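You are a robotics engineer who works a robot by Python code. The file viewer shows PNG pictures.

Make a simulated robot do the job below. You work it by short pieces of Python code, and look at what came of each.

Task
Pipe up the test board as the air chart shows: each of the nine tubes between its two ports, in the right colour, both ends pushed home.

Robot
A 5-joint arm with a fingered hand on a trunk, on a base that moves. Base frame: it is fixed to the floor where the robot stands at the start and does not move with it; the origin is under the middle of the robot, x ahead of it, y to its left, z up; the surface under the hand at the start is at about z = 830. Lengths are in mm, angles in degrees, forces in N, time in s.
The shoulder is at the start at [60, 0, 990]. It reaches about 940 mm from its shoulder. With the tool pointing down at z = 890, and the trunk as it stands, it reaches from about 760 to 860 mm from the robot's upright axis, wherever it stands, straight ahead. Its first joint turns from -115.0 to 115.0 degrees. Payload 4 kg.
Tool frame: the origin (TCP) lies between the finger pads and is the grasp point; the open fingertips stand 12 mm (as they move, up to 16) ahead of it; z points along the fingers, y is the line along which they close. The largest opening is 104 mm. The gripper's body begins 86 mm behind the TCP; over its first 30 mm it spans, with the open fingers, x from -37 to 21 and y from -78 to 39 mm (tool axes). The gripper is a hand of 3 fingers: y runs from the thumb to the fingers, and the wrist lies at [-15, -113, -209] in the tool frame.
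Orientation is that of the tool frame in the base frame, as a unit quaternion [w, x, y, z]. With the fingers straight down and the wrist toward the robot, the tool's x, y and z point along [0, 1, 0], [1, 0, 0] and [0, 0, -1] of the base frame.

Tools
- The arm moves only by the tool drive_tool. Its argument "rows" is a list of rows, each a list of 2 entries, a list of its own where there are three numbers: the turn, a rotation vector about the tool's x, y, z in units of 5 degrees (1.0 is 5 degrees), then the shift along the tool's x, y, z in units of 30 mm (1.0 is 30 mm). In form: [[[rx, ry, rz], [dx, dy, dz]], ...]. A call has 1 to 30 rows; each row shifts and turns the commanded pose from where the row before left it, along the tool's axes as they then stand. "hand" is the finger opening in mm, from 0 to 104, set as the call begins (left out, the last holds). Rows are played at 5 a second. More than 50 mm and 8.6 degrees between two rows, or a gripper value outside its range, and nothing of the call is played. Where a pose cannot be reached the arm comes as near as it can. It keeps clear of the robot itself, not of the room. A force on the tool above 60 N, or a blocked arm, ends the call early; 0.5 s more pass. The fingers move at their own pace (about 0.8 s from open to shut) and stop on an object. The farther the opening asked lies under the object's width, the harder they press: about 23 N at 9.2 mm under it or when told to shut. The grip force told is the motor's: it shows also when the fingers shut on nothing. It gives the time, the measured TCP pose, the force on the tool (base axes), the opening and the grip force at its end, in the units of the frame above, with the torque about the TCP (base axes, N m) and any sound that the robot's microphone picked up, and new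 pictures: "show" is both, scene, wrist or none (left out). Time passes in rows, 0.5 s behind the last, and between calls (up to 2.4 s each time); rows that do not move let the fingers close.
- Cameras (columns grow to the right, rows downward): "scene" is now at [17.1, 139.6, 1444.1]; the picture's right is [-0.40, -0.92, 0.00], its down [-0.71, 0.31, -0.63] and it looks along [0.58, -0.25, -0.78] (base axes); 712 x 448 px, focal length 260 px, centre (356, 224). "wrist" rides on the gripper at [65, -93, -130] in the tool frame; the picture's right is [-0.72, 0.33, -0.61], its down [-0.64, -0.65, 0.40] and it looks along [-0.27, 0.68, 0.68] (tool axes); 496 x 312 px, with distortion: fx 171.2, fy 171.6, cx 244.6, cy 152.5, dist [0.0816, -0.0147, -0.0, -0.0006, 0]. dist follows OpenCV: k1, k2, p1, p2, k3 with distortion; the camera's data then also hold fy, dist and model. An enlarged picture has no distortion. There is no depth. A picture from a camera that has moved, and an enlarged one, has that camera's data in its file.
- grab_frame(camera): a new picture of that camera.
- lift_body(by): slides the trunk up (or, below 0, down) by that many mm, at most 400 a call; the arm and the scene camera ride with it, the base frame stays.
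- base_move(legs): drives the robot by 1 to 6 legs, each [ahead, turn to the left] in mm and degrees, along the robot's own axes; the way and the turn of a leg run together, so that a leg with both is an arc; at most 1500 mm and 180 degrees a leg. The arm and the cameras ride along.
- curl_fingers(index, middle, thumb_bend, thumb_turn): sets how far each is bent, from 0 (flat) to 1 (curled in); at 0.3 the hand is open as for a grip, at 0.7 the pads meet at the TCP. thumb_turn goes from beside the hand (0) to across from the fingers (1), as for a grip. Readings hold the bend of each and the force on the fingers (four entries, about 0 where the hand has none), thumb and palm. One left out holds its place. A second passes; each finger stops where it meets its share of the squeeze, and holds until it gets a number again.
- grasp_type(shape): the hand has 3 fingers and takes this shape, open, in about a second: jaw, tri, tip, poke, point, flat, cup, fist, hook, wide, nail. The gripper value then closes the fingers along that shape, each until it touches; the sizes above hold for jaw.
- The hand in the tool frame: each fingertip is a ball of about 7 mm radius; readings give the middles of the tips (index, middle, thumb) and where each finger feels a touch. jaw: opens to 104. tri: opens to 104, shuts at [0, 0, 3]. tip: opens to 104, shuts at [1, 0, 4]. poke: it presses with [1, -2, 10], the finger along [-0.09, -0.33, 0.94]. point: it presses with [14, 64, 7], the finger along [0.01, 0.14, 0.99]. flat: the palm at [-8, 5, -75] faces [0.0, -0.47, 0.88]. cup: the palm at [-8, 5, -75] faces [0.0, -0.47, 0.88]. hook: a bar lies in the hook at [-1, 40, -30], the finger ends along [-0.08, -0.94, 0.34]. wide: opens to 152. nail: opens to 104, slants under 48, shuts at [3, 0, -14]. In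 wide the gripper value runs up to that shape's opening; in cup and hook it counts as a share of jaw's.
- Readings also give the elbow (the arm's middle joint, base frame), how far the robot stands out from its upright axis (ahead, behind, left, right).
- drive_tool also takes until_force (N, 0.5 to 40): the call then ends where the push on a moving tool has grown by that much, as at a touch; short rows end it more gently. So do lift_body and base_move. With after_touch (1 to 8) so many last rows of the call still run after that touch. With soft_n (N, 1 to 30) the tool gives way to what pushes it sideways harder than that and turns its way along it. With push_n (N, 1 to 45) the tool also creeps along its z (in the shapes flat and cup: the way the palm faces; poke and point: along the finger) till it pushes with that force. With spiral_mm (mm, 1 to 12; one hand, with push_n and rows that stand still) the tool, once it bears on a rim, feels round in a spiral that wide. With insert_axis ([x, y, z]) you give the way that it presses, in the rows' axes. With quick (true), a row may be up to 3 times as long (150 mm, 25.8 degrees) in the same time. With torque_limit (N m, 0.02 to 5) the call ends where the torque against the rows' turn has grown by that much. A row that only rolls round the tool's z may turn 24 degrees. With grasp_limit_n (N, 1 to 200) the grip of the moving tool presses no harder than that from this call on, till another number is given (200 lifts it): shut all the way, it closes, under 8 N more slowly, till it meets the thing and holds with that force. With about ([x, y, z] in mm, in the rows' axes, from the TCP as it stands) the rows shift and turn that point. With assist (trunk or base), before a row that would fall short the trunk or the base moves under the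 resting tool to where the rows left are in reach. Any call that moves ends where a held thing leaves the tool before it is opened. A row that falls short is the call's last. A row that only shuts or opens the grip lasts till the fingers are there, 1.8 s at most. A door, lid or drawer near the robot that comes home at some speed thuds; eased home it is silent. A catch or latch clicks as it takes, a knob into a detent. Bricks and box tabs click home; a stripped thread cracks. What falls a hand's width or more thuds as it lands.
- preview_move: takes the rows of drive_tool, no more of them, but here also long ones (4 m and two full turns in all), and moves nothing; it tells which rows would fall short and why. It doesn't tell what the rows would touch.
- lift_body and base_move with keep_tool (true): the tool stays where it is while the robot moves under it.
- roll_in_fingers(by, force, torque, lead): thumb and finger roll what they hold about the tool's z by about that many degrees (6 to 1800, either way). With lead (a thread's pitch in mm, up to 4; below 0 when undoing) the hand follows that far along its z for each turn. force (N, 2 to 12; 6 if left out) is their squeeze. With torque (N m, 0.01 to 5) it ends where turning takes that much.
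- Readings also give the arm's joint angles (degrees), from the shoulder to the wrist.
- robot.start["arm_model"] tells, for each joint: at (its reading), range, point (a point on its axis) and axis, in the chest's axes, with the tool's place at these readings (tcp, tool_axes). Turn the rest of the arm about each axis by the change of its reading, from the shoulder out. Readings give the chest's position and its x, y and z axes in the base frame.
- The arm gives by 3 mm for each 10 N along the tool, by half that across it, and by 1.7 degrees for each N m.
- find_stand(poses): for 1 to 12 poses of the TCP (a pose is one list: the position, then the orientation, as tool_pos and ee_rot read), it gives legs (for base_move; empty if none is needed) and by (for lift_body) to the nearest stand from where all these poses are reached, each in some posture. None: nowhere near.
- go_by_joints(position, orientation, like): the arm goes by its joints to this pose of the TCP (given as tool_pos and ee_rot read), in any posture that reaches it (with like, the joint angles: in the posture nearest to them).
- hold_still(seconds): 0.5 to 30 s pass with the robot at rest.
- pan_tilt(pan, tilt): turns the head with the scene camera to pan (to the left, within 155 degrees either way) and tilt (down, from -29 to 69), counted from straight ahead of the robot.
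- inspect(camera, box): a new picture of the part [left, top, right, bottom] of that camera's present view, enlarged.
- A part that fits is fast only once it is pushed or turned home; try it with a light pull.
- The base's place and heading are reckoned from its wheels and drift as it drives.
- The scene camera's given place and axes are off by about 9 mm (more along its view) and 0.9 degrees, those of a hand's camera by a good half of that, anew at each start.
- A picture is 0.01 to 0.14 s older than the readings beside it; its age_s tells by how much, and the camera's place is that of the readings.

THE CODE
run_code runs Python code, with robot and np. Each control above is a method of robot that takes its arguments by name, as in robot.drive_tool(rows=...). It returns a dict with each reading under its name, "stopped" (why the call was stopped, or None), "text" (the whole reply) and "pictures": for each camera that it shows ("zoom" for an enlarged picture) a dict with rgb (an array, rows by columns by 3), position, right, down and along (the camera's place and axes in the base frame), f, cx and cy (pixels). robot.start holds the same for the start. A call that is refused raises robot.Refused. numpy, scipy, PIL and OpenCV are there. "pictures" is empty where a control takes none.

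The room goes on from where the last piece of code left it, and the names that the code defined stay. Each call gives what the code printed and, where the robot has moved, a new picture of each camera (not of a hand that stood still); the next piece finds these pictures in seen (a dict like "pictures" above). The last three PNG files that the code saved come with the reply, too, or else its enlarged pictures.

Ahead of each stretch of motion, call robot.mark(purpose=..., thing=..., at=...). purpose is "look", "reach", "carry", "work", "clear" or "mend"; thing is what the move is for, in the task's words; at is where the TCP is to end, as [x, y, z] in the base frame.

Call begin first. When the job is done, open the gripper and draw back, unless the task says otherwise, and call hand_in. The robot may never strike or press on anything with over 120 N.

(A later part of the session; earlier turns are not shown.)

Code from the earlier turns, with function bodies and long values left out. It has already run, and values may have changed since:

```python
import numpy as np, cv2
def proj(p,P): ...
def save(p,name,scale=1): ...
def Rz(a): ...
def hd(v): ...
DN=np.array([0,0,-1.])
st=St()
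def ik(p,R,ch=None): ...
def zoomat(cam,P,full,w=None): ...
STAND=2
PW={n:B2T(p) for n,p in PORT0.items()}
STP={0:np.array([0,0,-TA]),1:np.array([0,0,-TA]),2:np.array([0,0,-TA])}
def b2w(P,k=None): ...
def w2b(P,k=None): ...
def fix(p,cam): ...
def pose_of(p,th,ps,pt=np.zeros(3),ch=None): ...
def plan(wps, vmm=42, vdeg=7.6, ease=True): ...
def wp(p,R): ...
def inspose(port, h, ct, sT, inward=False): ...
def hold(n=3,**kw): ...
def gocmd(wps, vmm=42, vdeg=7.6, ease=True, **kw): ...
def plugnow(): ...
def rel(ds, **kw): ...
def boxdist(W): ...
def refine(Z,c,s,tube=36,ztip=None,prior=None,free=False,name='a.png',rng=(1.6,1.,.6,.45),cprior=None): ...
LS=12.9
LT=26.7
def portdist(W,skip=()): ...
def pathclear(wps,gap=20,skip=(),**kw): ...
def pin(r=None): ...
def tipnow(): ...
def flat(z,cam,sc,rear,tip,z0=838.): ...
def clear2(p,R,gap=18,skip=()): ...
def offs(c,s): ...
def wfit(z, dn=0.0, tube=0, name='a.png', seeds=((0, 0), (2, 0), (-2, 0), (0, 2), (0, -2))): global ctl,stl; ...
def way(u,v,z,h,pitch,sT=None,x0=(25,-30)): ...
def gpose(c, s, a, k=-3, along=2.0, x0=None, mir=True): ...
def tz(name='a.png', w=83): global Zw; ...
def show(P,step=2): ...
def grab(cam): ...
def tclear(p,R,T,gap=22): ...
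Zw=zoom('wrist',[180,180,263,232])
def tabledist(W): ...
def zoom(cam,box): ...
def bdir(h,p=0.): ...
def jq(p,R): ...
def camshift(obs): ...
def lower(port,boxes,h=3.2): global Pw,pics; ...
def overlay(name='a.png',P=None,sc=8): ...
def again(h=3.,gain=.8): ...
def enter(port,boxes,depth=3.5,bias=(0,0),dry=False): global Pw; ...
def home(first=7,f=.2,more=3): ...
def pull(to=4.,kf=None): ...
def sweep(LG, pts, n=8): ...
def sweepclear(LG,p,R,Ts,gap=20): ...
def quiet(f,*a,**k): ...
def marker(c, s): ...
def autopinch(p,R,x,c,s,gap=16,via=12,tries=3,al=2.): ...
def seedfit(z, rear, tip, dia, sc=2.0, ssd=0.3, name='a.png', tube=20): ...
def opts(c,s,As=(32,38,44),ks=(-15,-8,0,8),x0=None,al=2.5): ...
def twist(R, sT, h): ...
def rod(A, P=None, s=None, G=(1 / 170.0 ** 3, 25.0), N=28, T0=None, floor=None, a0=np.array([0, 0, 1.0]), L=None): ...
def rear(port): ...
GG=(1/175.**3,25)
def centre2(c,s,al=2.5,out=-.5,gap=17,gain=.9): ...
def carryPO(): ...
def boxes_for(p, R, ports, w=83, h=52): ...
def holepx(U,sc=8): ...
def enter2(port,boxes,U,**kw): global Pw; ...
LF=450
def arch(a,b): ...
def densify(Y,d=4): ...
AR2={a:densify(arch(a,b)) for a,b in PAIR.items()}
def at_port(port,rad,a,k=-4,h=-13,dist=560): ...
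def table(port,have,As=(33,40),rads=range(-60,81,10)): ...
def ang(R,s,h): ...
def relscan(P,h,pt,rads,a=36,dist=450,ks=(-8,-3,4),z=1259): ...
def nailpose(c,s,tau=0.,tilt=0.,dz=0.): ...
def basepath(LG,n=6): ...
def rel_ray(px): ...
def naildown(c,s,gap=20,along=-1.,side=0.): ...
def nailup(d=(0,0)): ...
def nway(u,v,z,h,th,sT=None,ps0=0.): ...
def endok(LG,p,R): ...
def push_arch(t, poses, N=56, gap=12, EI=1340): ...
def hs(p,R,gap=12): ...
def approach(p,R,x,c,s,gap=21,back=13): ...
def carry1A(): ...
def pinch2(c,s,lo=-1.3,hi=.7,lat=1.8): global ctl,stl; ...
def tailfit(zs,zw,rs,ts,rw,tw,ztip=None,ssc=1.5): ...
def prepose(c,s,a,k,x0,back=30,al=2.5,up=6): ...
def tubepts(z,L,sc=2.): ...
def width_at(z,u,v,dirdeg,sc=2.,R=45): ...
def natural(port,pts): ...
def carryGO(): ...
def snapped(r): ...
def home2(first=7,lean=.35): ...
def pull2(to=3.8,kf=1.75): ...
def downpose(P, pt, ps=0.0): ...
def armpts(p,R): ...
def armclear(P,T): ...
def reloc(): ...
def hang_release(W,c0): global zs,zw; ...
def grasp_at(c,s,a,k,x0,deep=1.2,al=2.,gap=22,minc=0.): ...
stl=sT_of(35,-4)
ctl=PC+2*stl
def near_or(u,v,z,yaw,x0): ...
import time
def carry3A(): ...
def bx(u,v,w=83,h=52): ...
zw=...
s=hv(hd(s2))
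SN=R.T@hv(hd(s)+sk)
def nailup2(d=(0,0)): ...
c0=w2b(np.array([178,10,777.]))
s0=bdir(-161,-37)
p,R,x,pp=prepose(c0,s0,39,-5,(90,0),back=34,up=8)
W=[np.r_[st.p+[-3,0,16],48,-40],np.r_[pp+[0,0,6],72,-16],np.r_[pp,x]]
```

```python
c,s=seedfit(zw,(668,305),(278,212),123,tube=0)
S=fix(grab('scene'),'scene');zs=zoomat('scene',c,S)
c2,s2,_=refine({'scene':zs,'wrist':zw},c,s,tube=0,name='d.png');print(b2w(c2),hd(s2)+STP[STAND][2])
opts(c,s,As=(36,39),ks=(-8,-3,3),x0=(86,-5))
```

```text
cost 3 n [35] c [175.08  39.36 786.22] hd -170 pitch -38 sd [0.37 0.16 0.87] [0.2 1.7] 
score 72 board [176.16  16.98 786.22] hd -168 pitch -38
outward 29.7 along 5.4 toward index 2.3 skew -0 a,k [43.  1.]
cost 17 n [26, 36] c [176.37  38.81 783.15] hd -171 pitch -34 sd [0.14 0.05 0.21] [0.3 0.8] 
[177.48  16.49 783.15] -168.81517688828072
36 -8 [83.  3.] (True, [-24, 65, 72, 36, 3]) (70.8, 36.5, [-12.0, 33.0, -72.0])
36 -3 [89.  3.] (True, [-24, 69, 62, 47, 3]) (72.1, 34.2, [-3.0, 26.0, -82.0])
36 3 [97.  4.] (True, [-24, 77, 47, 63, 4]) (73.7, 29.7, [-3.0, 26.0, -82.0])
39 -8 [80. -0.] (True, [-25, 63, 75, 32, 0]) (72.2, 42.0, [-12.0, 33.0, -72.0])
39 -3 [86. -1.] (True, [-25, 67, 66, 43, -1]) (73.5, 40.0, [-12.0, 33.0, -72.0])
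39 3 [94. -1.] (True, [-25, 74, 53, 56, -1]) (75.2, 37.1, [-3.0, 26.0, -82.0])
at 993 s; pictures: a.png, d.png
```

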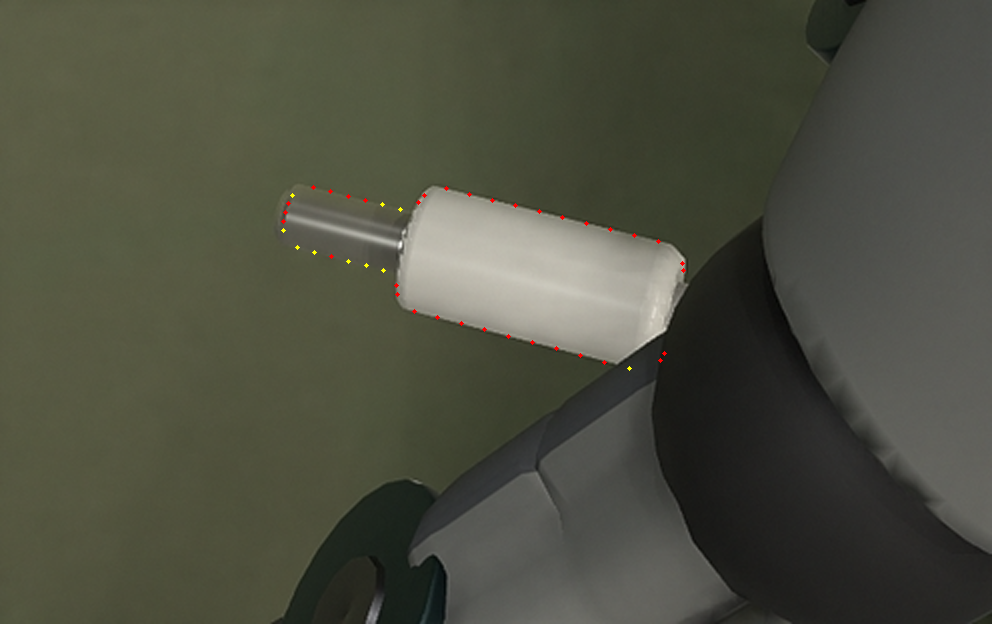

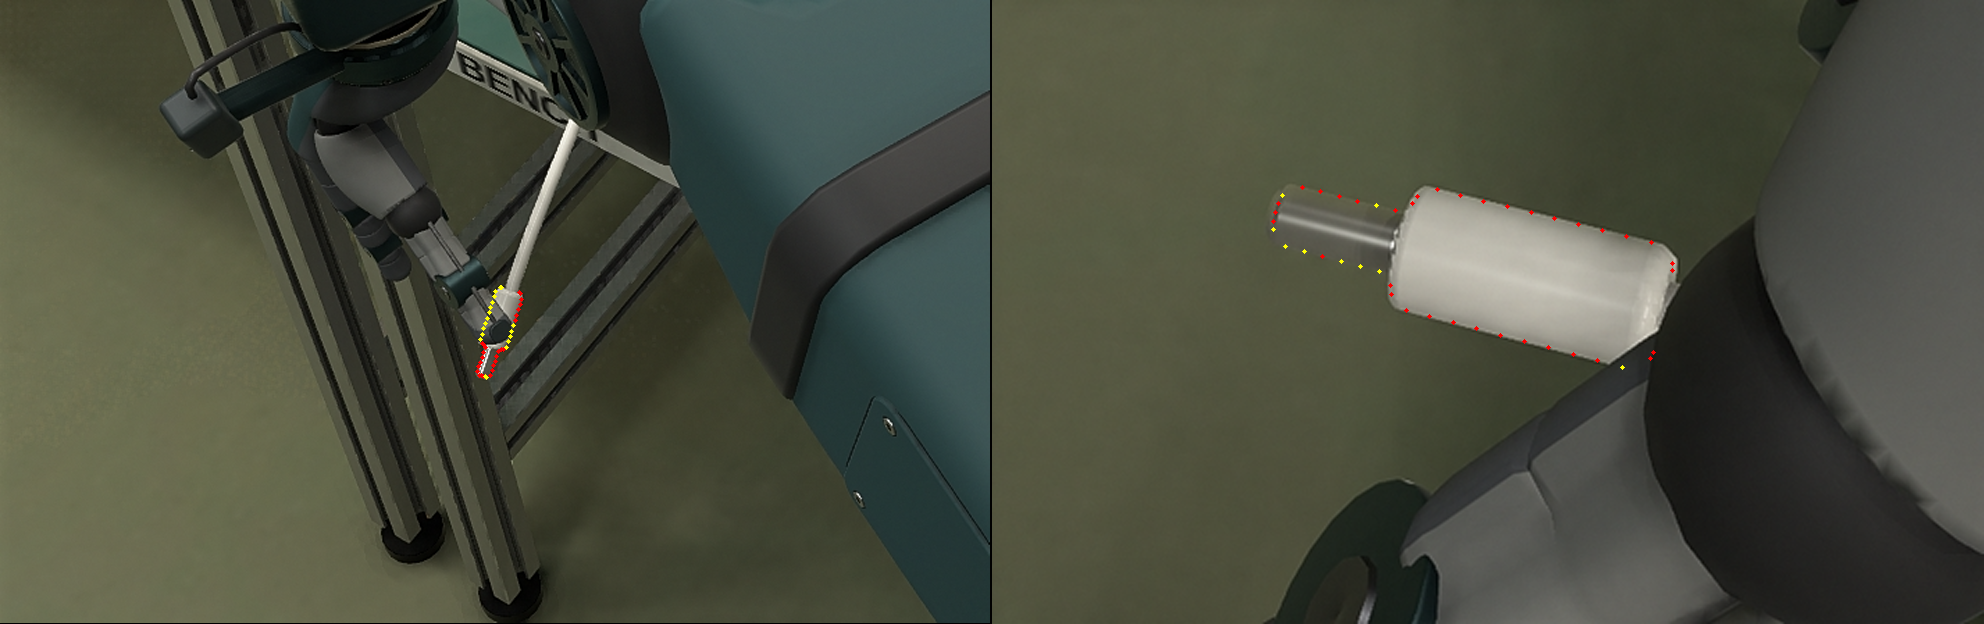

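```python
c=(c+c2)/2;s=s*.35+s2*.65;s/=np.linalg.norm(s)
c,s=grasp_at(c,s,39,-3,(86,-1),deep=.6,gap=22,minc=5)
```

```text
[90.85  2.38] (72.8, 33.3, [-3.0, 26.0, -82.0]) (True, [-24, 71, 59, 51, 2])
t 994 stop None pos [179.5  42.6 786.5] err [ 0.42  2.4  -1.26] rot err 0.2 F [0.0, -1.1, 0.2] gap 25.5 grip 6.4
t 995 None gap 20.0 grip 0.1 [0.0, 0.1, 0.0, 0.1, 0.0, 0.0] [[1.4, 17.1, 3.4], [-9.0, -4.0, -47.5], [0.4, -19.1, 3.3]] None [0.28, 0.0, -0.1]
cost 2 n [35] c [174.69  40.34 786.5 ] hd -170 pitch -35 sd [0.3  0.21 0.94] [0.2 1.3] 
score 52
outward -1.9 along 0.9 toward index -2.4 skew -3 a,k [39. -4.]
mark 0.7
at 995 s; pictures: scene, wrist, b.png, a.png
```

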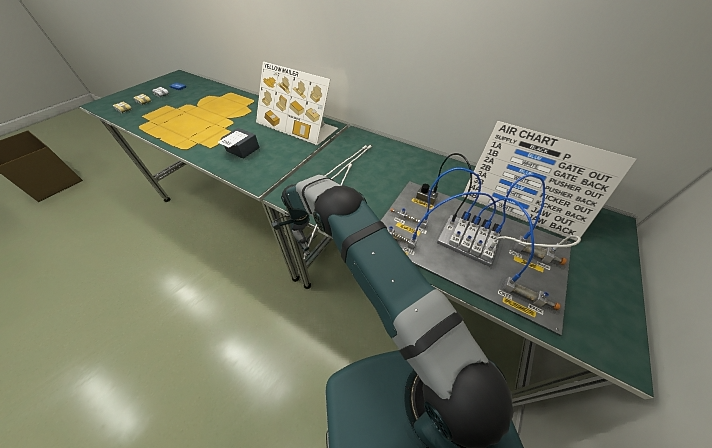

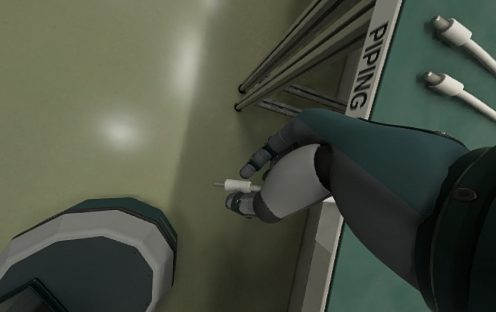

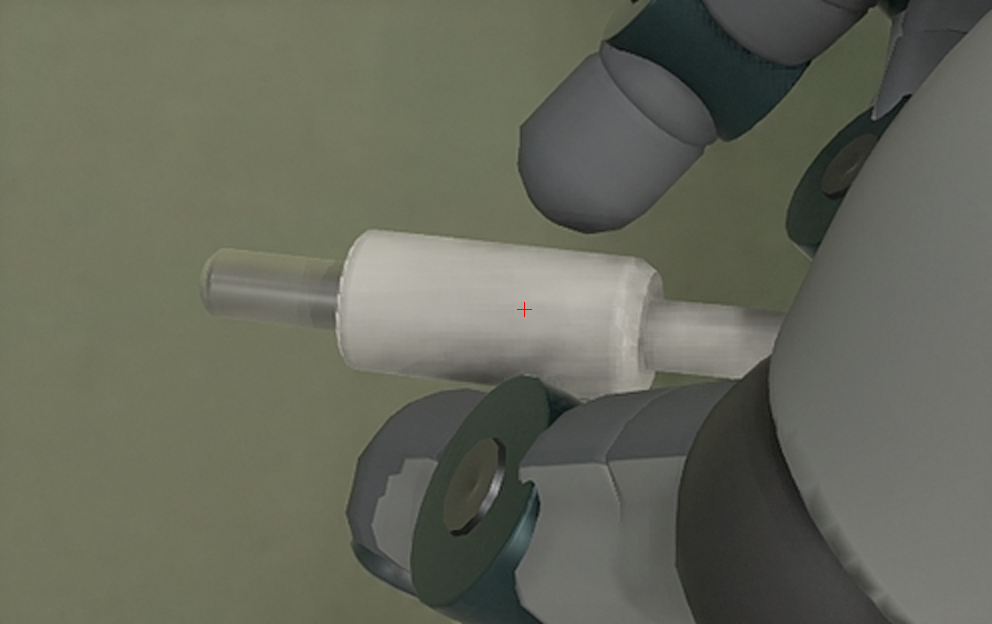

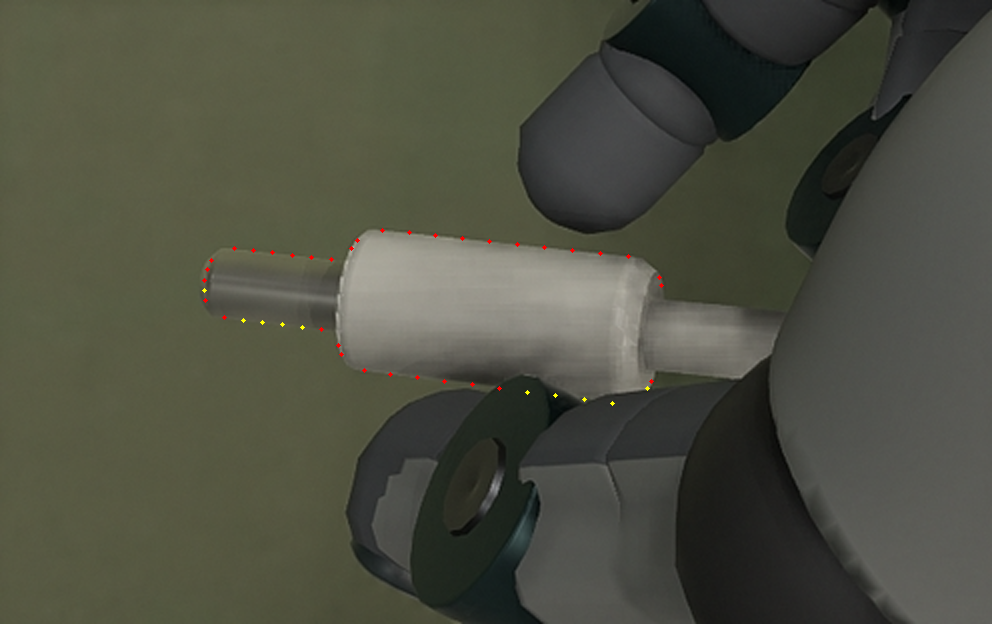

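```python
def along_ray(c,d):
    q=fix(Zw,'wrist');v=c-q['position'];return c+v/np.linalg.norm(v)*d
c=along_ray(c,1.1);cA=c.copy();offs(c,s)
c,s=centre2(c,s,al=2.5,out=-.5,gap=17,gain=.9);cB=along_ray(c,1.1);print(cA,cB)
q=fix(Zw,'wrist');v=c-q['position'];v/=np.linalg.norm(v);c=cB+v*((cA-cB)@v)*.5;offs(c,s)
```

```text
outward -1.0 along 1.2 toward index -1.8 skew -3 a,k [39. -4.]
move [ 0.01 -0.58  1.76]
cost 1 n [32] c [174.49  38.74 786.56] hd -171 pitch -35 sd [0.3  0.21 0.96] [0.2 1.3] 
score 51
outward -2.4 along 1.3 toward index -0.4 skew 2 a,k [39. -3.]
mark -0.8
[175.01  40.08 785.48] [174.8   38.5  785.53]
outward -1.6 along 1.6 toward index 0.2 skew 2 a,k [39. -3.]
at 996 s; pictures: scene, wrist, b.png, a.png
```

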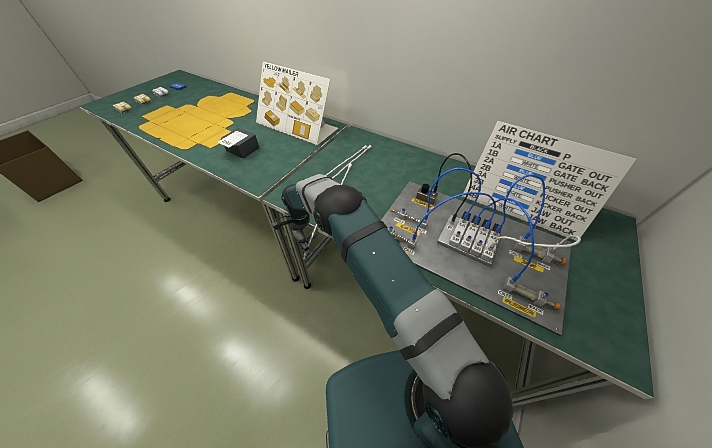

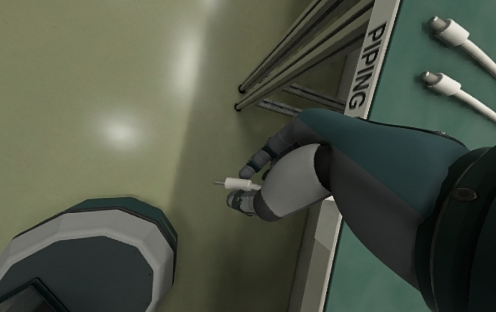

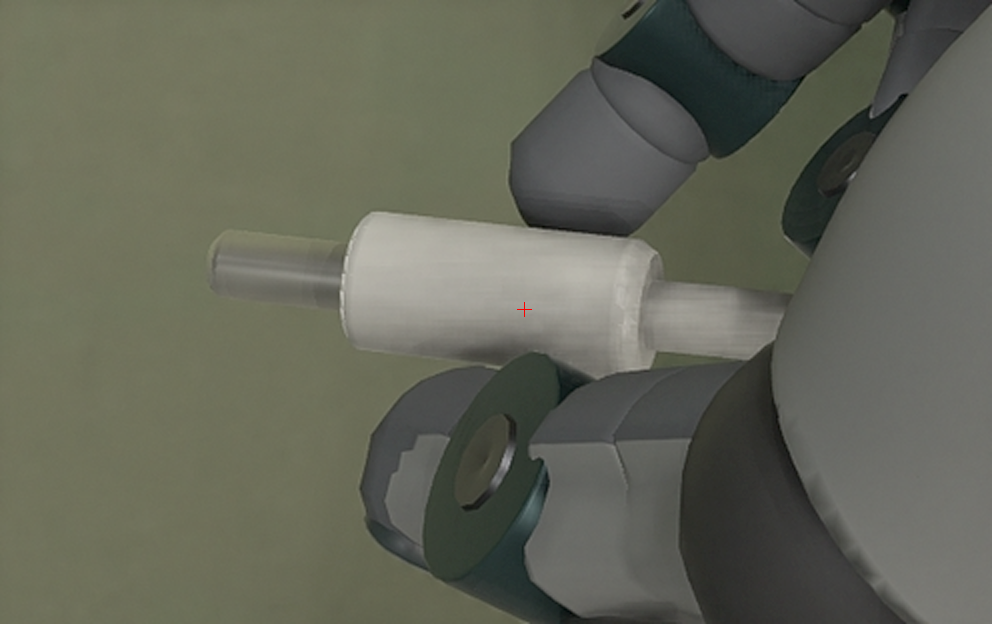

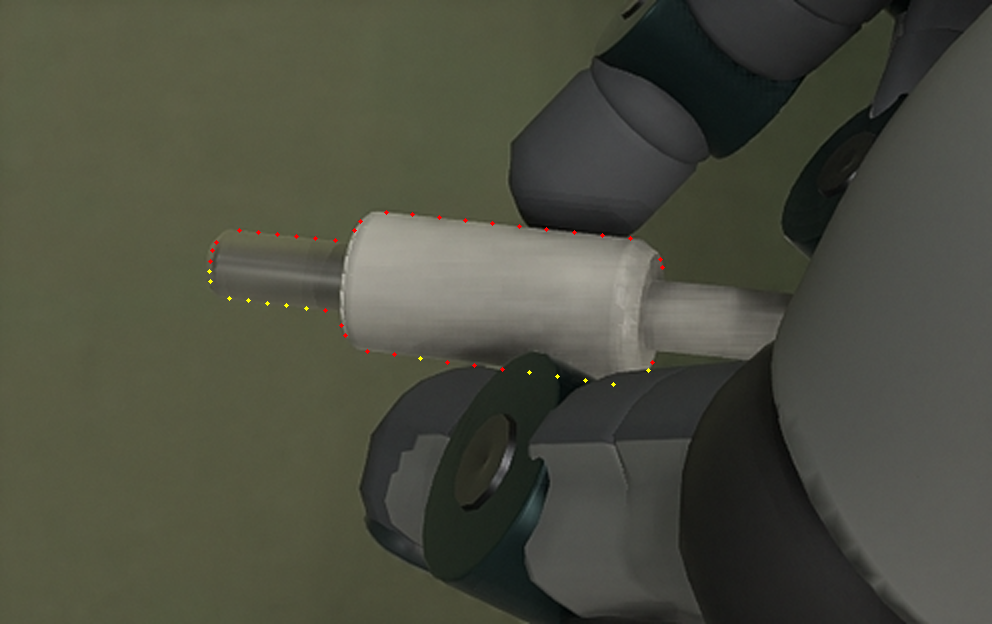

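```python
ok=pinch2(c,s,lo=-2,hi=.5,lat=1.8);print(ok,marker(*plugnow()));hold(1);pin()
```

```text
t 998 None gap 9.4 grip 11.6 [10.7, 0.1, 0.0, 0.0, 10.7, 0.0] [[1.2, 8.6, 2.7], [-8.6, -3.0, -55.8], [-0.4, -12.8, 3.0]] [[1.1, 5.7, 3.2], None, [0.4, -7.0, 3.1]] [-0.03, 0.11, 0.07]
t 998.0 F 10.7 10.7 tips [1.2 8.6 2.7] [ -0.4 -12.8   3. ] dist 21.5 axis pt [ 1.03 -0.63  3.66] bias [0.56 0.03 1.03]
cost 3 n [29] c [174.75  37.85 785.55] hd -171 pitch -35 sd [0.25 0.17 0.81] [0.2 1.7] 
outward -0.8 along 1.8 toward index 0.1 skew -2 a,k [39. -4.]
True -0.19616521951648144
t 998 None gap 9.4 grip 12.3 [10.8, 0.0, 0.0, 0.0, 10.6, 0.0] [[1.2, 8.6, 2.7], [-8.6, -3.1, -58.1], [-0.4, -12.8, 3.0]] [[0.8, 4.6, 3.6], None, [0.5, -7.1, 3.6]] [-0.36, 0.07, 0.67]
t 998.3 F 10.8 10.6 tips [1.2 8.6 2.7] [ -0.4 -12.8   3. ] dist 21.5 axis pt [ 0.81 -1.22  4.49] bias [0.32 0.06 1.77]
at 998 s; pictures: scene, wrist, b.png
```

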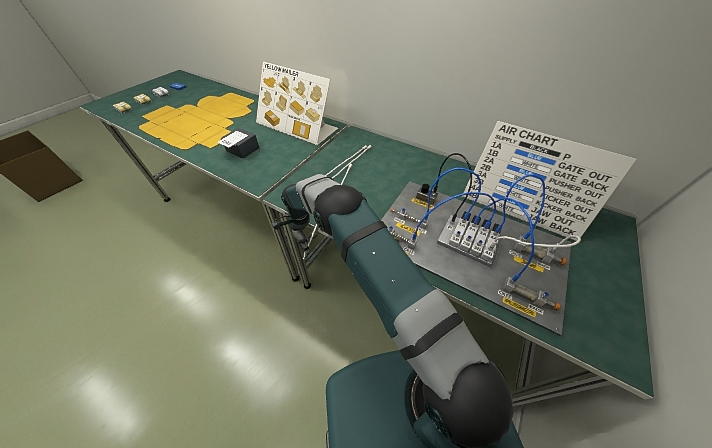

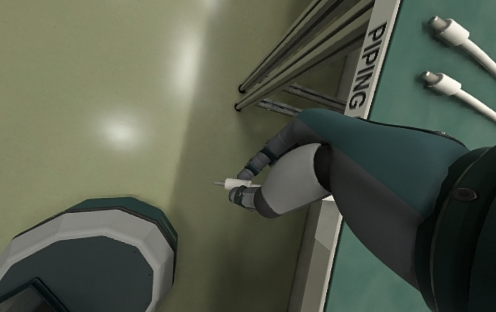

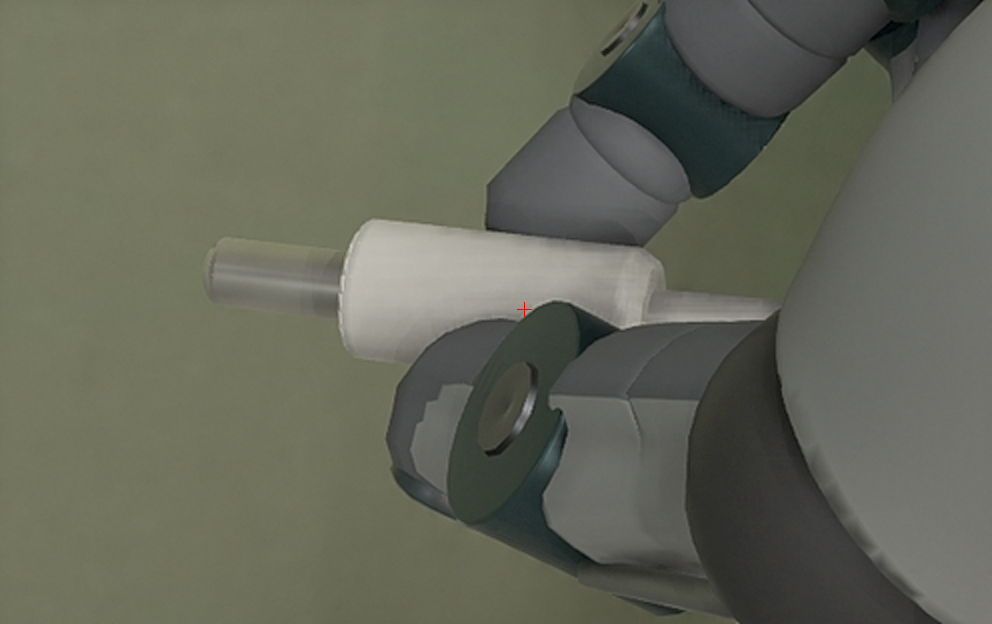

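```python
from scipy.optimize import minimize
def sdist(Y,tubes):
    d=np.minimum(np.minimum(tabledist(Y),portdist(Y,())),boxdist(Y))
    for T in tubes: d=np.minimum(d,np.linalg.norm(Y[:,None]-T[None],axis=2).min(1)-3)
    return d
def dragsim(path,Y0,tubes=(),mu=.7,N=30,G=None,outer=3):
    # path: list of (sleeve rear, tube tangent there) in the board frame; quasi-static tube with friction
    w,mp=G or GG;h=LF/N;ln=np.r_[np.full(N,h),LS+LT*.8];ms=np.r_[np.full(N,w*h),w*mp*.6];ms[N-1]+=w*mp*.4-w*h*.5
    s_=np.r_[0,np.cumsum(np.linalg.norm(np.diff(Y0,axis=0),axis=1))];t=np.r_[0,np.cumsum(ln)]*s_[-1]/ln.sum();Y=np.c_[[np.interp(t,s_,Y0[:,i]) for i in range(3)]].T
    T=np.diff(Y,axis=0);T/=np.linalg.norm(T,axis=1)[:,None];Y=Y[1:];Nn=np.where(sdist(Y,tubes)<4,ms,0);out=[];K=2e-5
    k=np.full(N+1,1/h);k[0]=k[-1]=2/h
    for A,a0 in path:
        Yp=Y.copy()
        for it in range(outer):
            d0=sdist(Y,tubes);nn=np.stack([(sdist(Y+e*1.5,tubes)-sdist(Y-e*1.5,tubes)) for e in np.eye(3)],1);nn/=np.linalg.norm(nn,axis=1)[:,None]+1e-9;Yl=Y.copy();d0[:2]=99
            def E(x):
                X=x.reshape(-1,3);n=np.linalg.norm(X,axis=1)[:,None];T=X/n;D=np.diff(np.r_[a0[None],T],axis=0)
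                e=.5*(k*(D**2).sum(1)).sum();g=k[:,None]*D;g[:-1]-=(k[:,None]*D)[1:]
                Y=A+np.cumsum(T*ln[:,None],0);F=np.zeros_like(Y);e+=(ms*Y[:,2]).sum();F[:,2]+=ms
                pen=np.maximum(3-(d0+((Y-Yl)*nn).sum(1)),0);e+=.5*K*(pen**2).sum();F-=K*pen[:,None]*nn
                dv=Y-Yp;dv-=nn*(dv*nn).sum(1)[:,None];r=np.sqrt((dv**2).sum(1)+.5);e+=(mu*Nn*r).sum();F+=(mu*Nn/r)[:,None]*dv
                e+=.5*2e-8*((Y-Yl)**2).sum();F+=2e-8*(Y-Yl)
                g+=ln[:,None]*np.cumsum(F[::-1],0)[::-1];g=(g-T*(g*T).sum(1)[:,None])/n;e+=.01*((n-1)**2).sum();g+=.02*(n-1)*T
                return e*100,g.ravel()*100
            so=minimize(E,T.ravel(),jac=True,method='L-BFGS-B',options=dict(maxiter=250,ftol=1e-12,gtol=1e-6));T=so.x.reshape(-1,3);T/=np.linalg.norm(T,axis=1)[:,None]
            Y=A+np.cumsum(T*ln[:,None],0);Nn=.3*Nn+.7*K*np.maximum(3-(d0+((Y-Yl)*nn).sum(1)),0)
        out.append((np.r_[A[None],Y],np.cross(a0,T[0])*2/h*1000))
    return out
def simcarry(P,Y0,tubes,sub=3,final=None,**kw):
    pa=[(b2w(p+R@(ctl-LS*stl)),-Rz(STP[STAND][2])@R@stl) for p,R in [(st.p,st.R)]+list(P)]
    if final: pa.append((rear(final),np.array([0,0,1.])))
    pb=[]
    for (A,a),(B,b) in zip(pa,pa[1:]):
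        for t in np.arange(1,sub+1)/sub: v=a+(b-a)*t;pb.append((A+(B-A)*t,v/np.linalg.norm(v)))
    o=dragsim(pb,Y0,tubes,**kw)[sub-1::sub]
    for Y,M in o[::2]+o[-1:]:
        s_=Y[-1]-Y[-2];s_/=np.linalg.norm(s_);print(Y[0].round(),'tail',(Y[-2]+s_*LS).round(),'hd %.0f pitch %.0f'%(hd(s_),np.degrees(np.arcsin(s_[2]))),'M',M.round(1))
    return o
S=fix(grab('scene'),'scene');zs=zoom('scene',[300,130,420,206]);save(zs,'c.png',1.5)
```

```text
at 998 s; pictures: c.png
```

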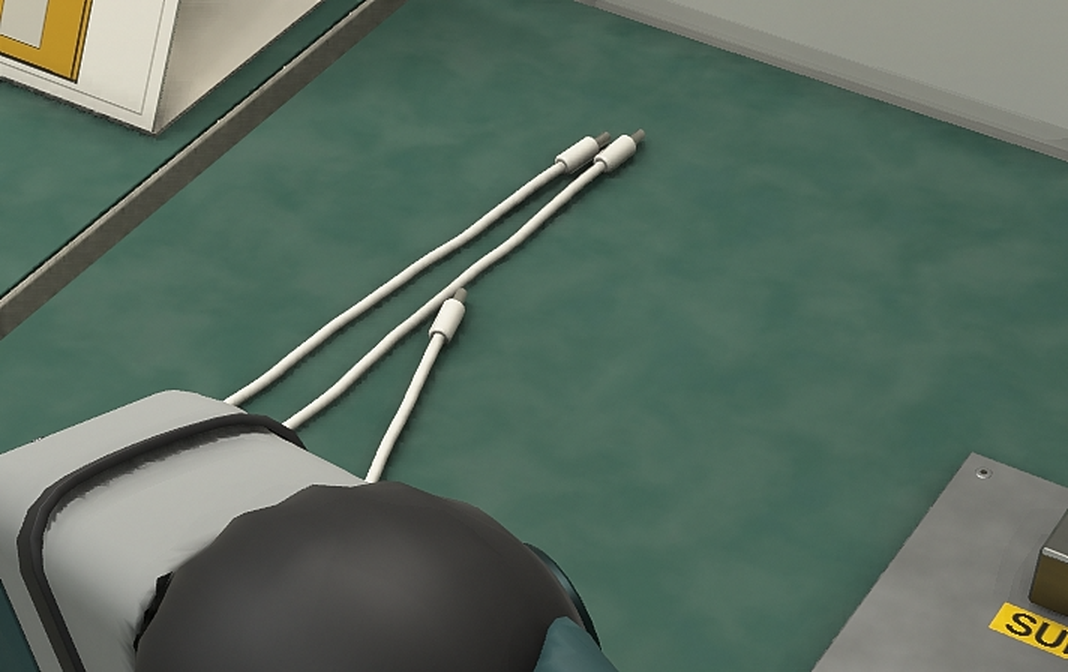

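```python
ct,stt=flat(zs,'scene',1.5,(440,336),(461,290))
zb=zoom('scene',[395,140,595,290]);q=fix(zb,'scene');im=cv2.resize(zb['rgb'],None,fx=1.5,fy=1.5,interpolation=cv2.INTER_CUBIC).copy()
for k in ('1A','2A','3A','4A','4B','P'):
    for Pt in AR2[k][::4]:
        u=np.array(proj(q,w2b(Pt)))*1.5;cv2.circle(im,(int(u[0]),int(u[1])),2,(255,0,0),-1)
save(im,'c.png')
Y0=np.array([b2w(plugnow()[0]-LS*plugnow()[1]),[225,27,820],[266,38,835],[400,70,835],b2w(ct+stt*LT*.8)])
def carry1B(zh=1030):
    return [way(160,0,850,-166,-33,x0=(88,0)),way(150,-70,950,-152,-40,x0=(85,-15)),way(190,-200,zh,-125,-55,x0=(70,-40)),way(280,-345,zh,-95,-68,x0=(55,-55)),way(385,-420,985,-75,-82,x0=(42,-52)),wp(*inspose('1B',14,ctl,stl))]
W=carry1B();print(np.array(W).round());P=pathclear(W,12,vmm=32,vdeg=5);show(P)
t0=time.time();o=simcarry(P,Y0,[AR2['3A'],AR2['1A']],sub=2,final='1B');print(time.time()-t0)
```

```text
len 40.0 board [630.22 112.22 838.  ] hd base 14 rel radial -26 dist 936
[[ 158.   23.  850.   94.    3.]
 [ 145.  -46.  950.   84.  -17.]
 [ 179. -178. 1030.   70.  -51.]
 [ 263. -327. 1030.   51.  -72.]
 [ 365. -406.  985.   36.  -60.]
 [ 435. -418.  946.   35.  -51.]]
n 28 all ok False qmin [-25.  -5.   0.  61.   0. -35. -72.] qmax [ 28.  69.   0. 150.   0.  54.   3.]
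[40.8, 59.6, 78.4, 98.4, 117.5, 133.7, 146.0, 158.5, 170.1, 180.7, 190.0, 196.2, 196.6, 192.2, 178.7, 162.6, 145.2, 132.0, 124.4, 118.2, 111.6, 106.7, 103.5, 100.0, 79.2, 55.0, 41.8, 34.7]
   [174.  14. 804.] True [-25.  69.  61.  52.   3.] tube dir 13 pitch -34  y-share 0.59 40.8
   [158.  -5. 862.] True [-25.  59.  70.  54.   2.] tube dir 14 pitch -33  y-share 0.57 78.4
   [152. -35. 911.] True [-25.  47.  85.  48.  -6.] tube dir 20 pitch -36  y-share 0.62 117.5
   [150. -64. 945.] True [-25.  37.  96.  42. -15.] tube dir 27 pitch -39  y-share 0.67 146.0
   [ 154. -102.  979.] True [-23.  27. 107.  37. -26.] tube dir 35 pitch -44  y-share 0.69 170.1
   [ 168. -143. 1012.] True [-20.  17. 116.  34. -37.] tube dir 44 pitch -48  y-share 0.68 190.0
   [ 189. -197. 1030.] True [-15.   7. 127.  27. -50.] tube dir 55 pitch -55  y-share 0.62 196.6
   [ 217. -255. 1030.] True [ -8.  -0. 137.  17. -61.] tube dir 66 pitch -61  y-share 0.47 178.7
   [ 251. -309. 1030.] True [  1.  -5. 145.   6. -70.] tube dir 78 pitch -65  y-share 0.22 145.2
   [ 288. -353. 1029.] False [ 10.  -4. 148.  -5. -72.] tube dir 86 pitch -69  y-share -0.05 124.4
   [ 318. -382. 1019.] False [ 16.  -0. 150. -16. -69.] tube dir 91 pitch -73  y-share -0.28 111.6
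   [ 351. -405. 1003.] False [ 21.   7. 149. -28. -65.] tube dir 99 pitch -78  y-share -0.54 103.5
   [ 397. -423.  979.] True [ 25.  17. 143. -34. -59.] tube dir 104 pitch -83  y-share -0.72 79.2
   [ 446. -429.  952.] True [ 28.  26. 134. -35. -52.] tube dir 102 pitch -89  y-share -0.77 41.8
   [ 455. -428.  946.] True [ 28.  28. 132. -35. -51.] tube dir -8 pitch -90  y-share 0.85 34.7
[180.  14. 809.] tail [627. 114. 835.] hd 11 pitch 0 M [-1.8  7.4  0.2]
[165.  -5. 867.] tail [604. 110. 835.] hd 15 pitch -1 M [-2.4  9.1  0.1]
[158. -34. 916.] tail [580. 103. 837.] hd 17 pitch -9 M [-3.4 10.  -0.2]
[156. -63. 950.] tail [557.  96. 840.] hd 19 pitch -17 M [-4.7 10.4 -0.6]
[ 160. -100.  985.] tail [529.  87. 844.] hd 23 pitch -26 M [-6.3 10.5 -0.8]
[ 172. -141. 1019.] tail [496.  78. 847.] hd 29 pitch -36 M [-8.4 10.2 -1. ]
[ 192. -195. 1037.] tail [456.  65. 849.] hd 39 pitch -44 M [-10.6   9.1  -0.9]
[ 219. -252. 1038.] tail [418.  47. 850.] hd 51 pitch -47 M [-12.6   7.2  -0.8]
[ 252. -307. 1038.] tail [379.  21. 851.] hd 64 pitch -50 M [-14.1   4.5  -0.7]
[ 288. -351. 1038.] tail [348. -11. 852.] hd 77 pitch -52 M [-14.9   2.1  -0.4]
[ 318. -381. 1028.] tail [336. -37. 852.] hd 85 pitch -52 M [-15.1   0.5  -0.2]
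[ 350. -405. 1011.] tail [331. -59. 851.] hd 91 pitch -50 M [-15.   -1.2  -0.2]
[ 397. -423.  987.] tail [330. -76. 851.] hd 100 pitch -47 M [-14.6  -3.   -0.1]
[ 445. -430.  960.] tail [ 274. -118.  850.] hd 113 pitch -45 M [-12.   -8.6   0.1]
[ 455. -430.  926.] tail [ 241. -171.  788.] hd 130 pitch -53 M [-11.6  -9.6   0. ]
[ 455. -430.  926.] tail [ 241. -171.  788.] hd 130 pitch -53 M [-11.6  -9.6   0. ]
3.467724561691284
at 998 s; pictures: c.png
```

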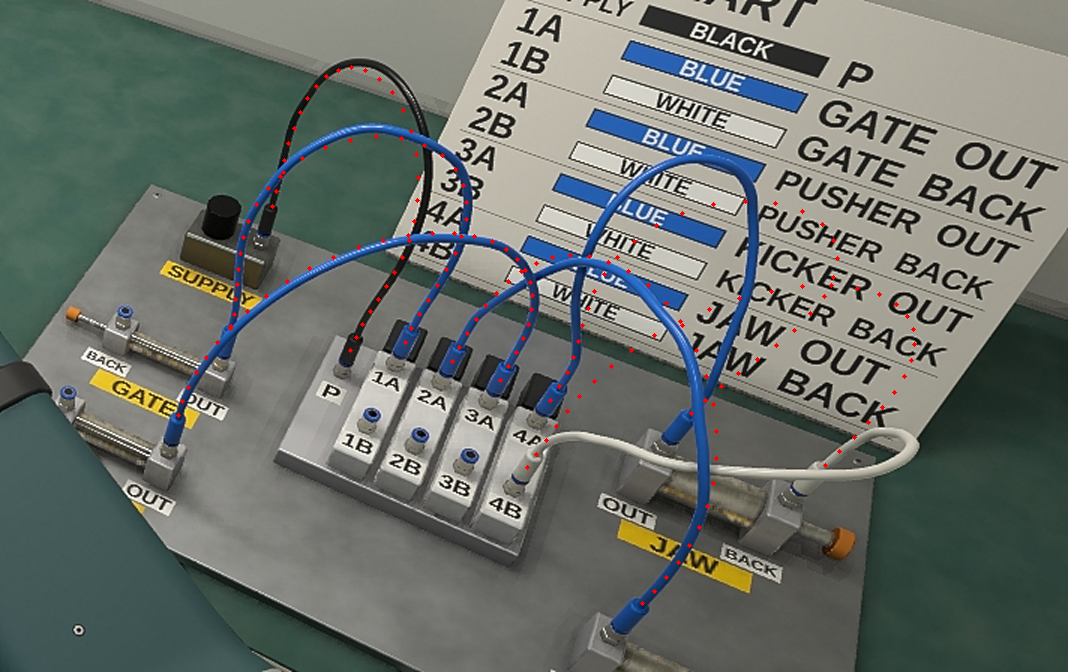

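```python
def bestgrasp(cb,sb,As=(34,38),ks=(-10,-3,4,9),tubes=()):
    c_=w2b(np.array(cb,float));s_=Rz(-STP[STAND][2])@sb;o=[]
    for a in As:
        for k in ks:
            for p,R,x in gpose(c_,s_,a,k,2.5):
                if jq(p,R)[0]: o.append((min(clear2(p,R,18)[:2]),a,k,x.round().tolist(),[tclear(p,R,t,18)[0] for t in tubes]))
    return sorted(o,key=lambda r:-r[0])[:3]
def tail_of(o):
    Y=o[-1][0];s_=Y[-1]-Y[-2];s_/=np.linalg.norm(s_);return Y[-2]+s_*LS,s_
def carry1B(zh=990,u1=190,u2=290):
    return [way(160,0,850,-166,-33,x0=(88,0)),way(u1-35,-70,zh-70,-152,-38,x0=(85,-15)),way(u1,-200,zh-10,-128,-50,x0=(70,-40)),way(u2,-345,zh,-100,-64,x0=(55,-55)),way(390,-420,975,-78,-80,x0=(42,-52)),wp(*inspose('1B',14,ctl,stl))]
for zh in (960,980,1000):
    W=carry1B(zh);st_=(st.p,st.R);P=plan(W,32,5);print(zh,all(ik(*a)[2] for a in P),max(ik(*a)[0][3] for a in P).round())
    for mu in (.4,.9):
        o=quiet(simcarry,P,Y0,[AR2['3A'],AR2['1A']],sub=2,final='1B',mu=mu);cb,sb=tail_of(o);print('   mu',mu,cb.round(),round(hd(sb)),round(np.degrees(np.arcsin(sb[2]))),bestgrasp(cb,sb,tubes=[AR2['3A']])[:2])
```

```text
960 False 148.0
   mu 0.4 [367. -73. 848.] 104 -39 [(5.0, 38, 9, [42.0, 12.0], [108]), (4.6, 34, 4, [40.0, 19.0], [103])]
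   mu 0.9 [399. -71. 849.] 99 -42 [(5.4, 34, 9, [42.0, 14.0], [95]), (2.8, 38, 9, [34.0, 2.0], [92])]
980 False 147.0
   mu 0.4 [367. -73. 848.] 104 -39 [(5.0, 38, 9, [42.0, 12.0], [108]), (4.6, 34, 4, [40.0, 19.0], [103])]
   mu 0.9 [396. -72. 849.] 99 -42 [(5.7, 34, 9, [42.0, 14.0], [97]), (3.0, 38, 9, [34.0, 2.0], [94])]
1000 False 147.0
   mu 0.4 [361. -74. 848.] 105 -39 [(5.6, 38, 9, [44.0, 14.0], [111]), (5.1, 34, 4, [41.0, 20.0], [105])]
   mu 0.9 [388. -73. 849.] 101 -42 [(6.5, 34, 9, [44.0, 16.0], [101]), (3.4, 38, 9, [36.0, 4.0], [97])]
at 998 s; pictures: none, as the robot has not moved
```

```python
def carry1B():
    return [way(160,0,850,-166,-33,x0=(88,0)),way(160,-70,920,-152,-38,x0=(85,-15)),way(205,-200,980,-128,-50,x0=(70,-40)),way(305,-345,992,-100,-62,x0=(55,-55)),way(398,-418,975,-78,-78,x0=(42,-52)),wp(*inspose('1B',14,ctl,stl))]
W=carry1B();P=pathclear(W,12,vmm=30,vdeg=5);show(P)
for k in ('3A','1A','2A'): print(k,[tclear(a,b,AR2[k],12)[0] for a,b in P[10:]])
o=simcarry(P,Y0,[AR2['3A'],AR2['1A']],sub=2,final='1B',mu=.7);print(bestgrasp(*tail_of(o)))
print(boxes_for(*inspose('1B',14,ctl,stl),['1B','2B','3B','GB','KB']))
```

```text
n 30 all ok True qmin [-25.   6.   0.  61.   0. -35. -77.] qmax [ 28.  69.   0. 145.   0.  54.   3.]
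[40.4, 57.3, 73.2, 87.0, 99.5, 110.7, 120.6, 128.6, 135.3, 139.8, 142.8, 144.2, 143.6, 142.1, 139.5, 123.4, 106.6, 91.7, 82.7, 78.4, 76.6, 77.3, 78.5, 81.0, 84.5, 68.8, 55.8, 45.8, 38.7, 34.7]
   [174.  15. 802.] True [-25.  69.  61.  52.   3.] tube dir 13 pitch -34  y-share 0.59 40.4
   [160.  -2. 855.] True [-25.  60.  69.  54.   3.] tube dir 14 pitch -33  y-share 0.57 73.2
   [159. -35. 894.] True [-25.  50.  82.  48.  -6.] tube dir 20 pitch -35  y-share 0.61 99.5
   [160. -67. 918.] True [-24.  41.  94.  42. -16.] tube dir 27 pitch -38  y-share 0.65 120.6
   [ 166. -107.  943.] True [-22.  32. 105.  36. -26.] tube dir 35 pitch -41  y-share 0.67 135.3
   [ 184. -154.  967.] True [-18.  23. 115.  31. -39.] tube dir 44 pitch -45  y-share 0.66 142.8
   [ 207. -205.  981.] True [-12.  16. 125.  25. -51.] tube dir 53 pitch -51  y-share 0.62 143.6
   [ 235. -255.  987.] True [ -6.  10. 133.  17. -63.] tube dir 63 pitch -55  y-share 0.51 139.5
   [ 269. -302.  991.] True [  2.   7. 138.   9. -72.] tube dir 73 pitch -59  y-share 0.34 106.6
   [ 305. -346.  992.] True [ 10.   6. 142.  -1. -77.] tube dir 80 pitch -62  y-share 0.13 82.7
   [ 333. -374.  990.] True [ 15.   8. 144. -11. -75.] tube dir 84 pitch -67  y-share -0.07 76.6
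   [ 359. -396.  985.] True [ 20.  11. 145. -22. -72.] tube dir 91 pitch -72  y-share -0.32 78.5
   [ 388. -414.  978.] True [ 23.  16. 143. -32. -67.] tube dir 101 pitch -77  y-share -0.59 84.5
   [ 424. -425.  964.] True [ 26.  22. 138. -34. -60.] tube dir 102 pitch -83  y-share -0.70 55.8
   [ 450. -429.  949.] True [ 28.  27. 133. -35. -52.] tube dir 102 pitch -89  y-share -0.77 38.7
   [ 455. -428.  946.] True [ 28.  28. 132. -35. -51.] tube dir -8 pitch -90  y-share 0.85 34.7
3A [222, 199, 175, 152, 130, 109, 91, 73, 57, 46, 40, 31, 25, 24, 21, 13, 13, 19, 22, 24]
1A [296, 281, 260, 240, 221, 203, 186, 170, 153, 141, 131, 122, 113, 104, 94, 82, 75, 70, 58, 53]
2A [434, 411, 387, 364, 337, 310, 283, 256, 231, 212, 196, 181, 167, 152, 134, 114, 97, 82, 72, 67]
[181.  15. 807.] tail [627. 114. 835.] hd 11 pitch 0 M [-1.8  7.3  0.2]
[166.  -2. 860.] tail [607. 111. 835.] hd 14 pitch -0 M [-2.3  8.9  0.1]
[165. -34. 899.] tail [591. 106. 836.] hd 17 pitch -6 M [-3.3  9.6 -0.2]
[166. -65. 923.] tail [575. 100. 838.] hd 20 pitch -11 M [-4.5  9.8 -0.6]
[ 172. -105.  949.] tail [554.  93. 841.] hd 24 pitch -18 M [-6.   9.8 -0.9]
[ 189. -151.  974.] tail [533.  84. 843.] hd 30 pitch -25 M [-7.8  9.5 -1. ]
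[ 211. -202.  988.] tail [510.  72. 845.] hd 37 pitch -30 M [-9.5  8.7 -1. ]
[ 238. -252.  994.] tail [486.  57. 846.] hd 46 pitch -34 M [-11.1   7.4  -1.1]
[ 271. -299.  998.] tail [462.  39. 847.] hd 54 pitch -36 M [-12.5   5.6  -1.1]
[ 307. -343. 1000.] tail [440.  16. 848.] hd 65 pitch -39 M [-13.4   3.9  -0.8]
[ 334. -372.  998.] tail [426.  -6. 849.] hd 72 pitch -41 M [-14.    2.8  -0.6]
[ 359. -395.  993.] tail [415. -28. 849.] hd 78 pitch -42 M [-14.4   1.5  -0.6]
[ 388. -414.  986.] tail [404. -48. 849.] hd 83 pitch -43 M [-14.6  -0.1  -0.6]
[ 424. -426.  973.] tail [378. -65. 849.] hd 96 pitch -43 M [-14.5  -2.2  -0.1]
[ 450. -430.  957.] tail [380. -77. 849.] hd 101 pitch -43 M [-14.3  -2.8  -0. ]
[ 455. -430.  926.] tail [380. -73. 848.] hd 102 pitch -41 M [-12.6  -2.7   0. ]
[ 455. -430.  926.] tail [380. -73. 848.] hd 102 pitch -41 M [-12.6  -2.7   0. ]
[(8.1, 34, 9, [49.0, 22.0], []), (4.2, 34, 9, [67.0, 42.0], []), (3.8, 38, 9, [38.0, 7.0], [])]
{'1B': (array([201., 182.]), 195), '2B': (array([196., 218.]), 200), '3B': (array([192., 256.]), 211), 'GB': (array([216.,  22.]), 293), 'KB': (array([158., -97.]), 240)}
at 998 s; pictures: 1689_zoom.png
```

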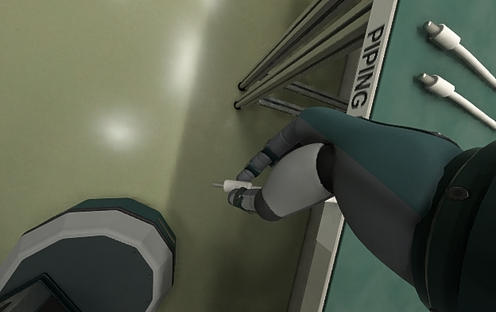

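```python
robot.mark(purpose='carry',thing='white tube end to port 1B',at=W[-1][:3].round().tolist())
r=gocmd(W,vmm=32,vdeg=5.5);pin();tz('b.png');c,s=wfit(Zw,name=None);print(b2w(tipnow()),s,marker(c,s))
```

```text
t 1004 stop None pos [ 435.1 -418.5  946.4] err [ 0.34 -0.69  0.52] rot err 0.1 F [-0.7, -0.1, -0.3] gap 7.3 grip 12.0
t 1004.2 F 10.4 10.2 tips [ 1.4 10.   3.2] [ -0.5 -11.3   3.1] dist 21.4 axis pt [-0.61  0.01  3.65] bias [-1.23  0.22  0.49]
cost 7 n [34] c [ 434.66 -420.09  942.01] hd -132 pitch -85 sd [0.88 0.08 0.35] [1.4 0.2] 
outward -0.8 along 1.5 toward index -0.6 skew -5 a,k [39. -9.]
[ 453.97 -432.55  915.41] [-0.06 -0.06 -1.  ] -0.21082735427643073
at 1004 s; pictures: scene, wrist, b.png
```

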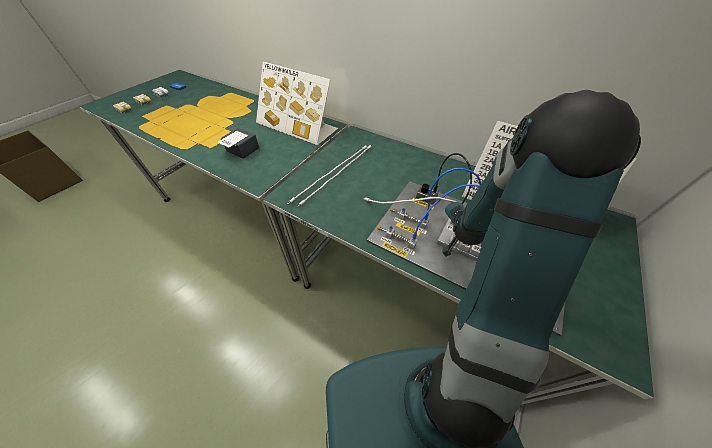

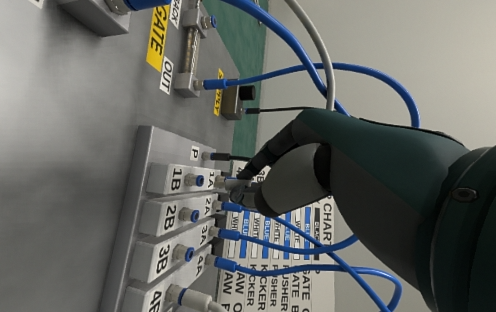

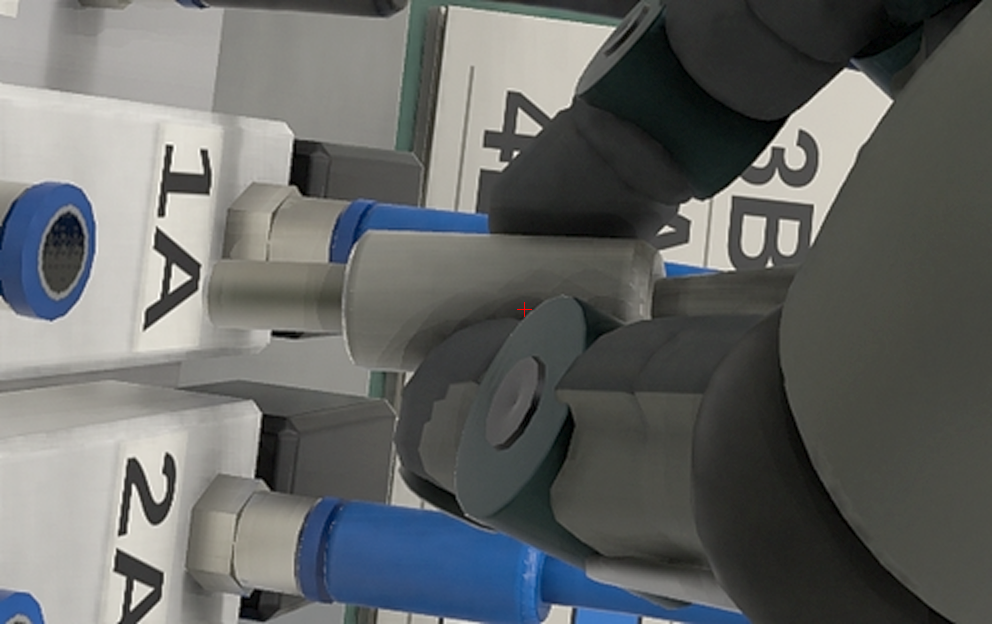

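```python
BX=[bx(200,181),bx(194,216),bx(188,254),bx(213,24)]
robot.mark(purpose='work',thing='white tube end into port 1B',at=w2b(PW['1B']+[0,0,20]).round().tolist())
lower('1B',BX,h=3.8)
```

```text
anchor [('1B', 0.07), ('2B', 0.0), ('3B', 0.05), ('GB', 0.02)] [-1.13 -0.61 -0.7   0.02 -0.03  0.13] sd [0.39 0.17 0.17]
offset [-1.1  -0.59 -0.71]
t 1006 stop None pos [ 434.  -419.2  936.3] err [ 0.79 -0.94  1.54] rot err 0.3 F [-0.4, 0.2, -0.1] gap 7.2 grip 12.0
cost 6 n [33] c [ 434.08 -420.83  931.87] hd -106 pitch -85 sd [0.79 0.09 0.28] [1.2 0.7] 
outward -0.6 along 1.2 toward index -0.3 skew -5 a,k [ 37. -14.]
px/mm x [20. -5.] y [  1. -46.] z [42.  2.] hole at [291. 237.]
tip-hole [ 0.28 -3.16  5.52] [-0.02 -0.08 -1.  ]
at 1006 s; pictures: scene, wrist, b.png, a.png
```

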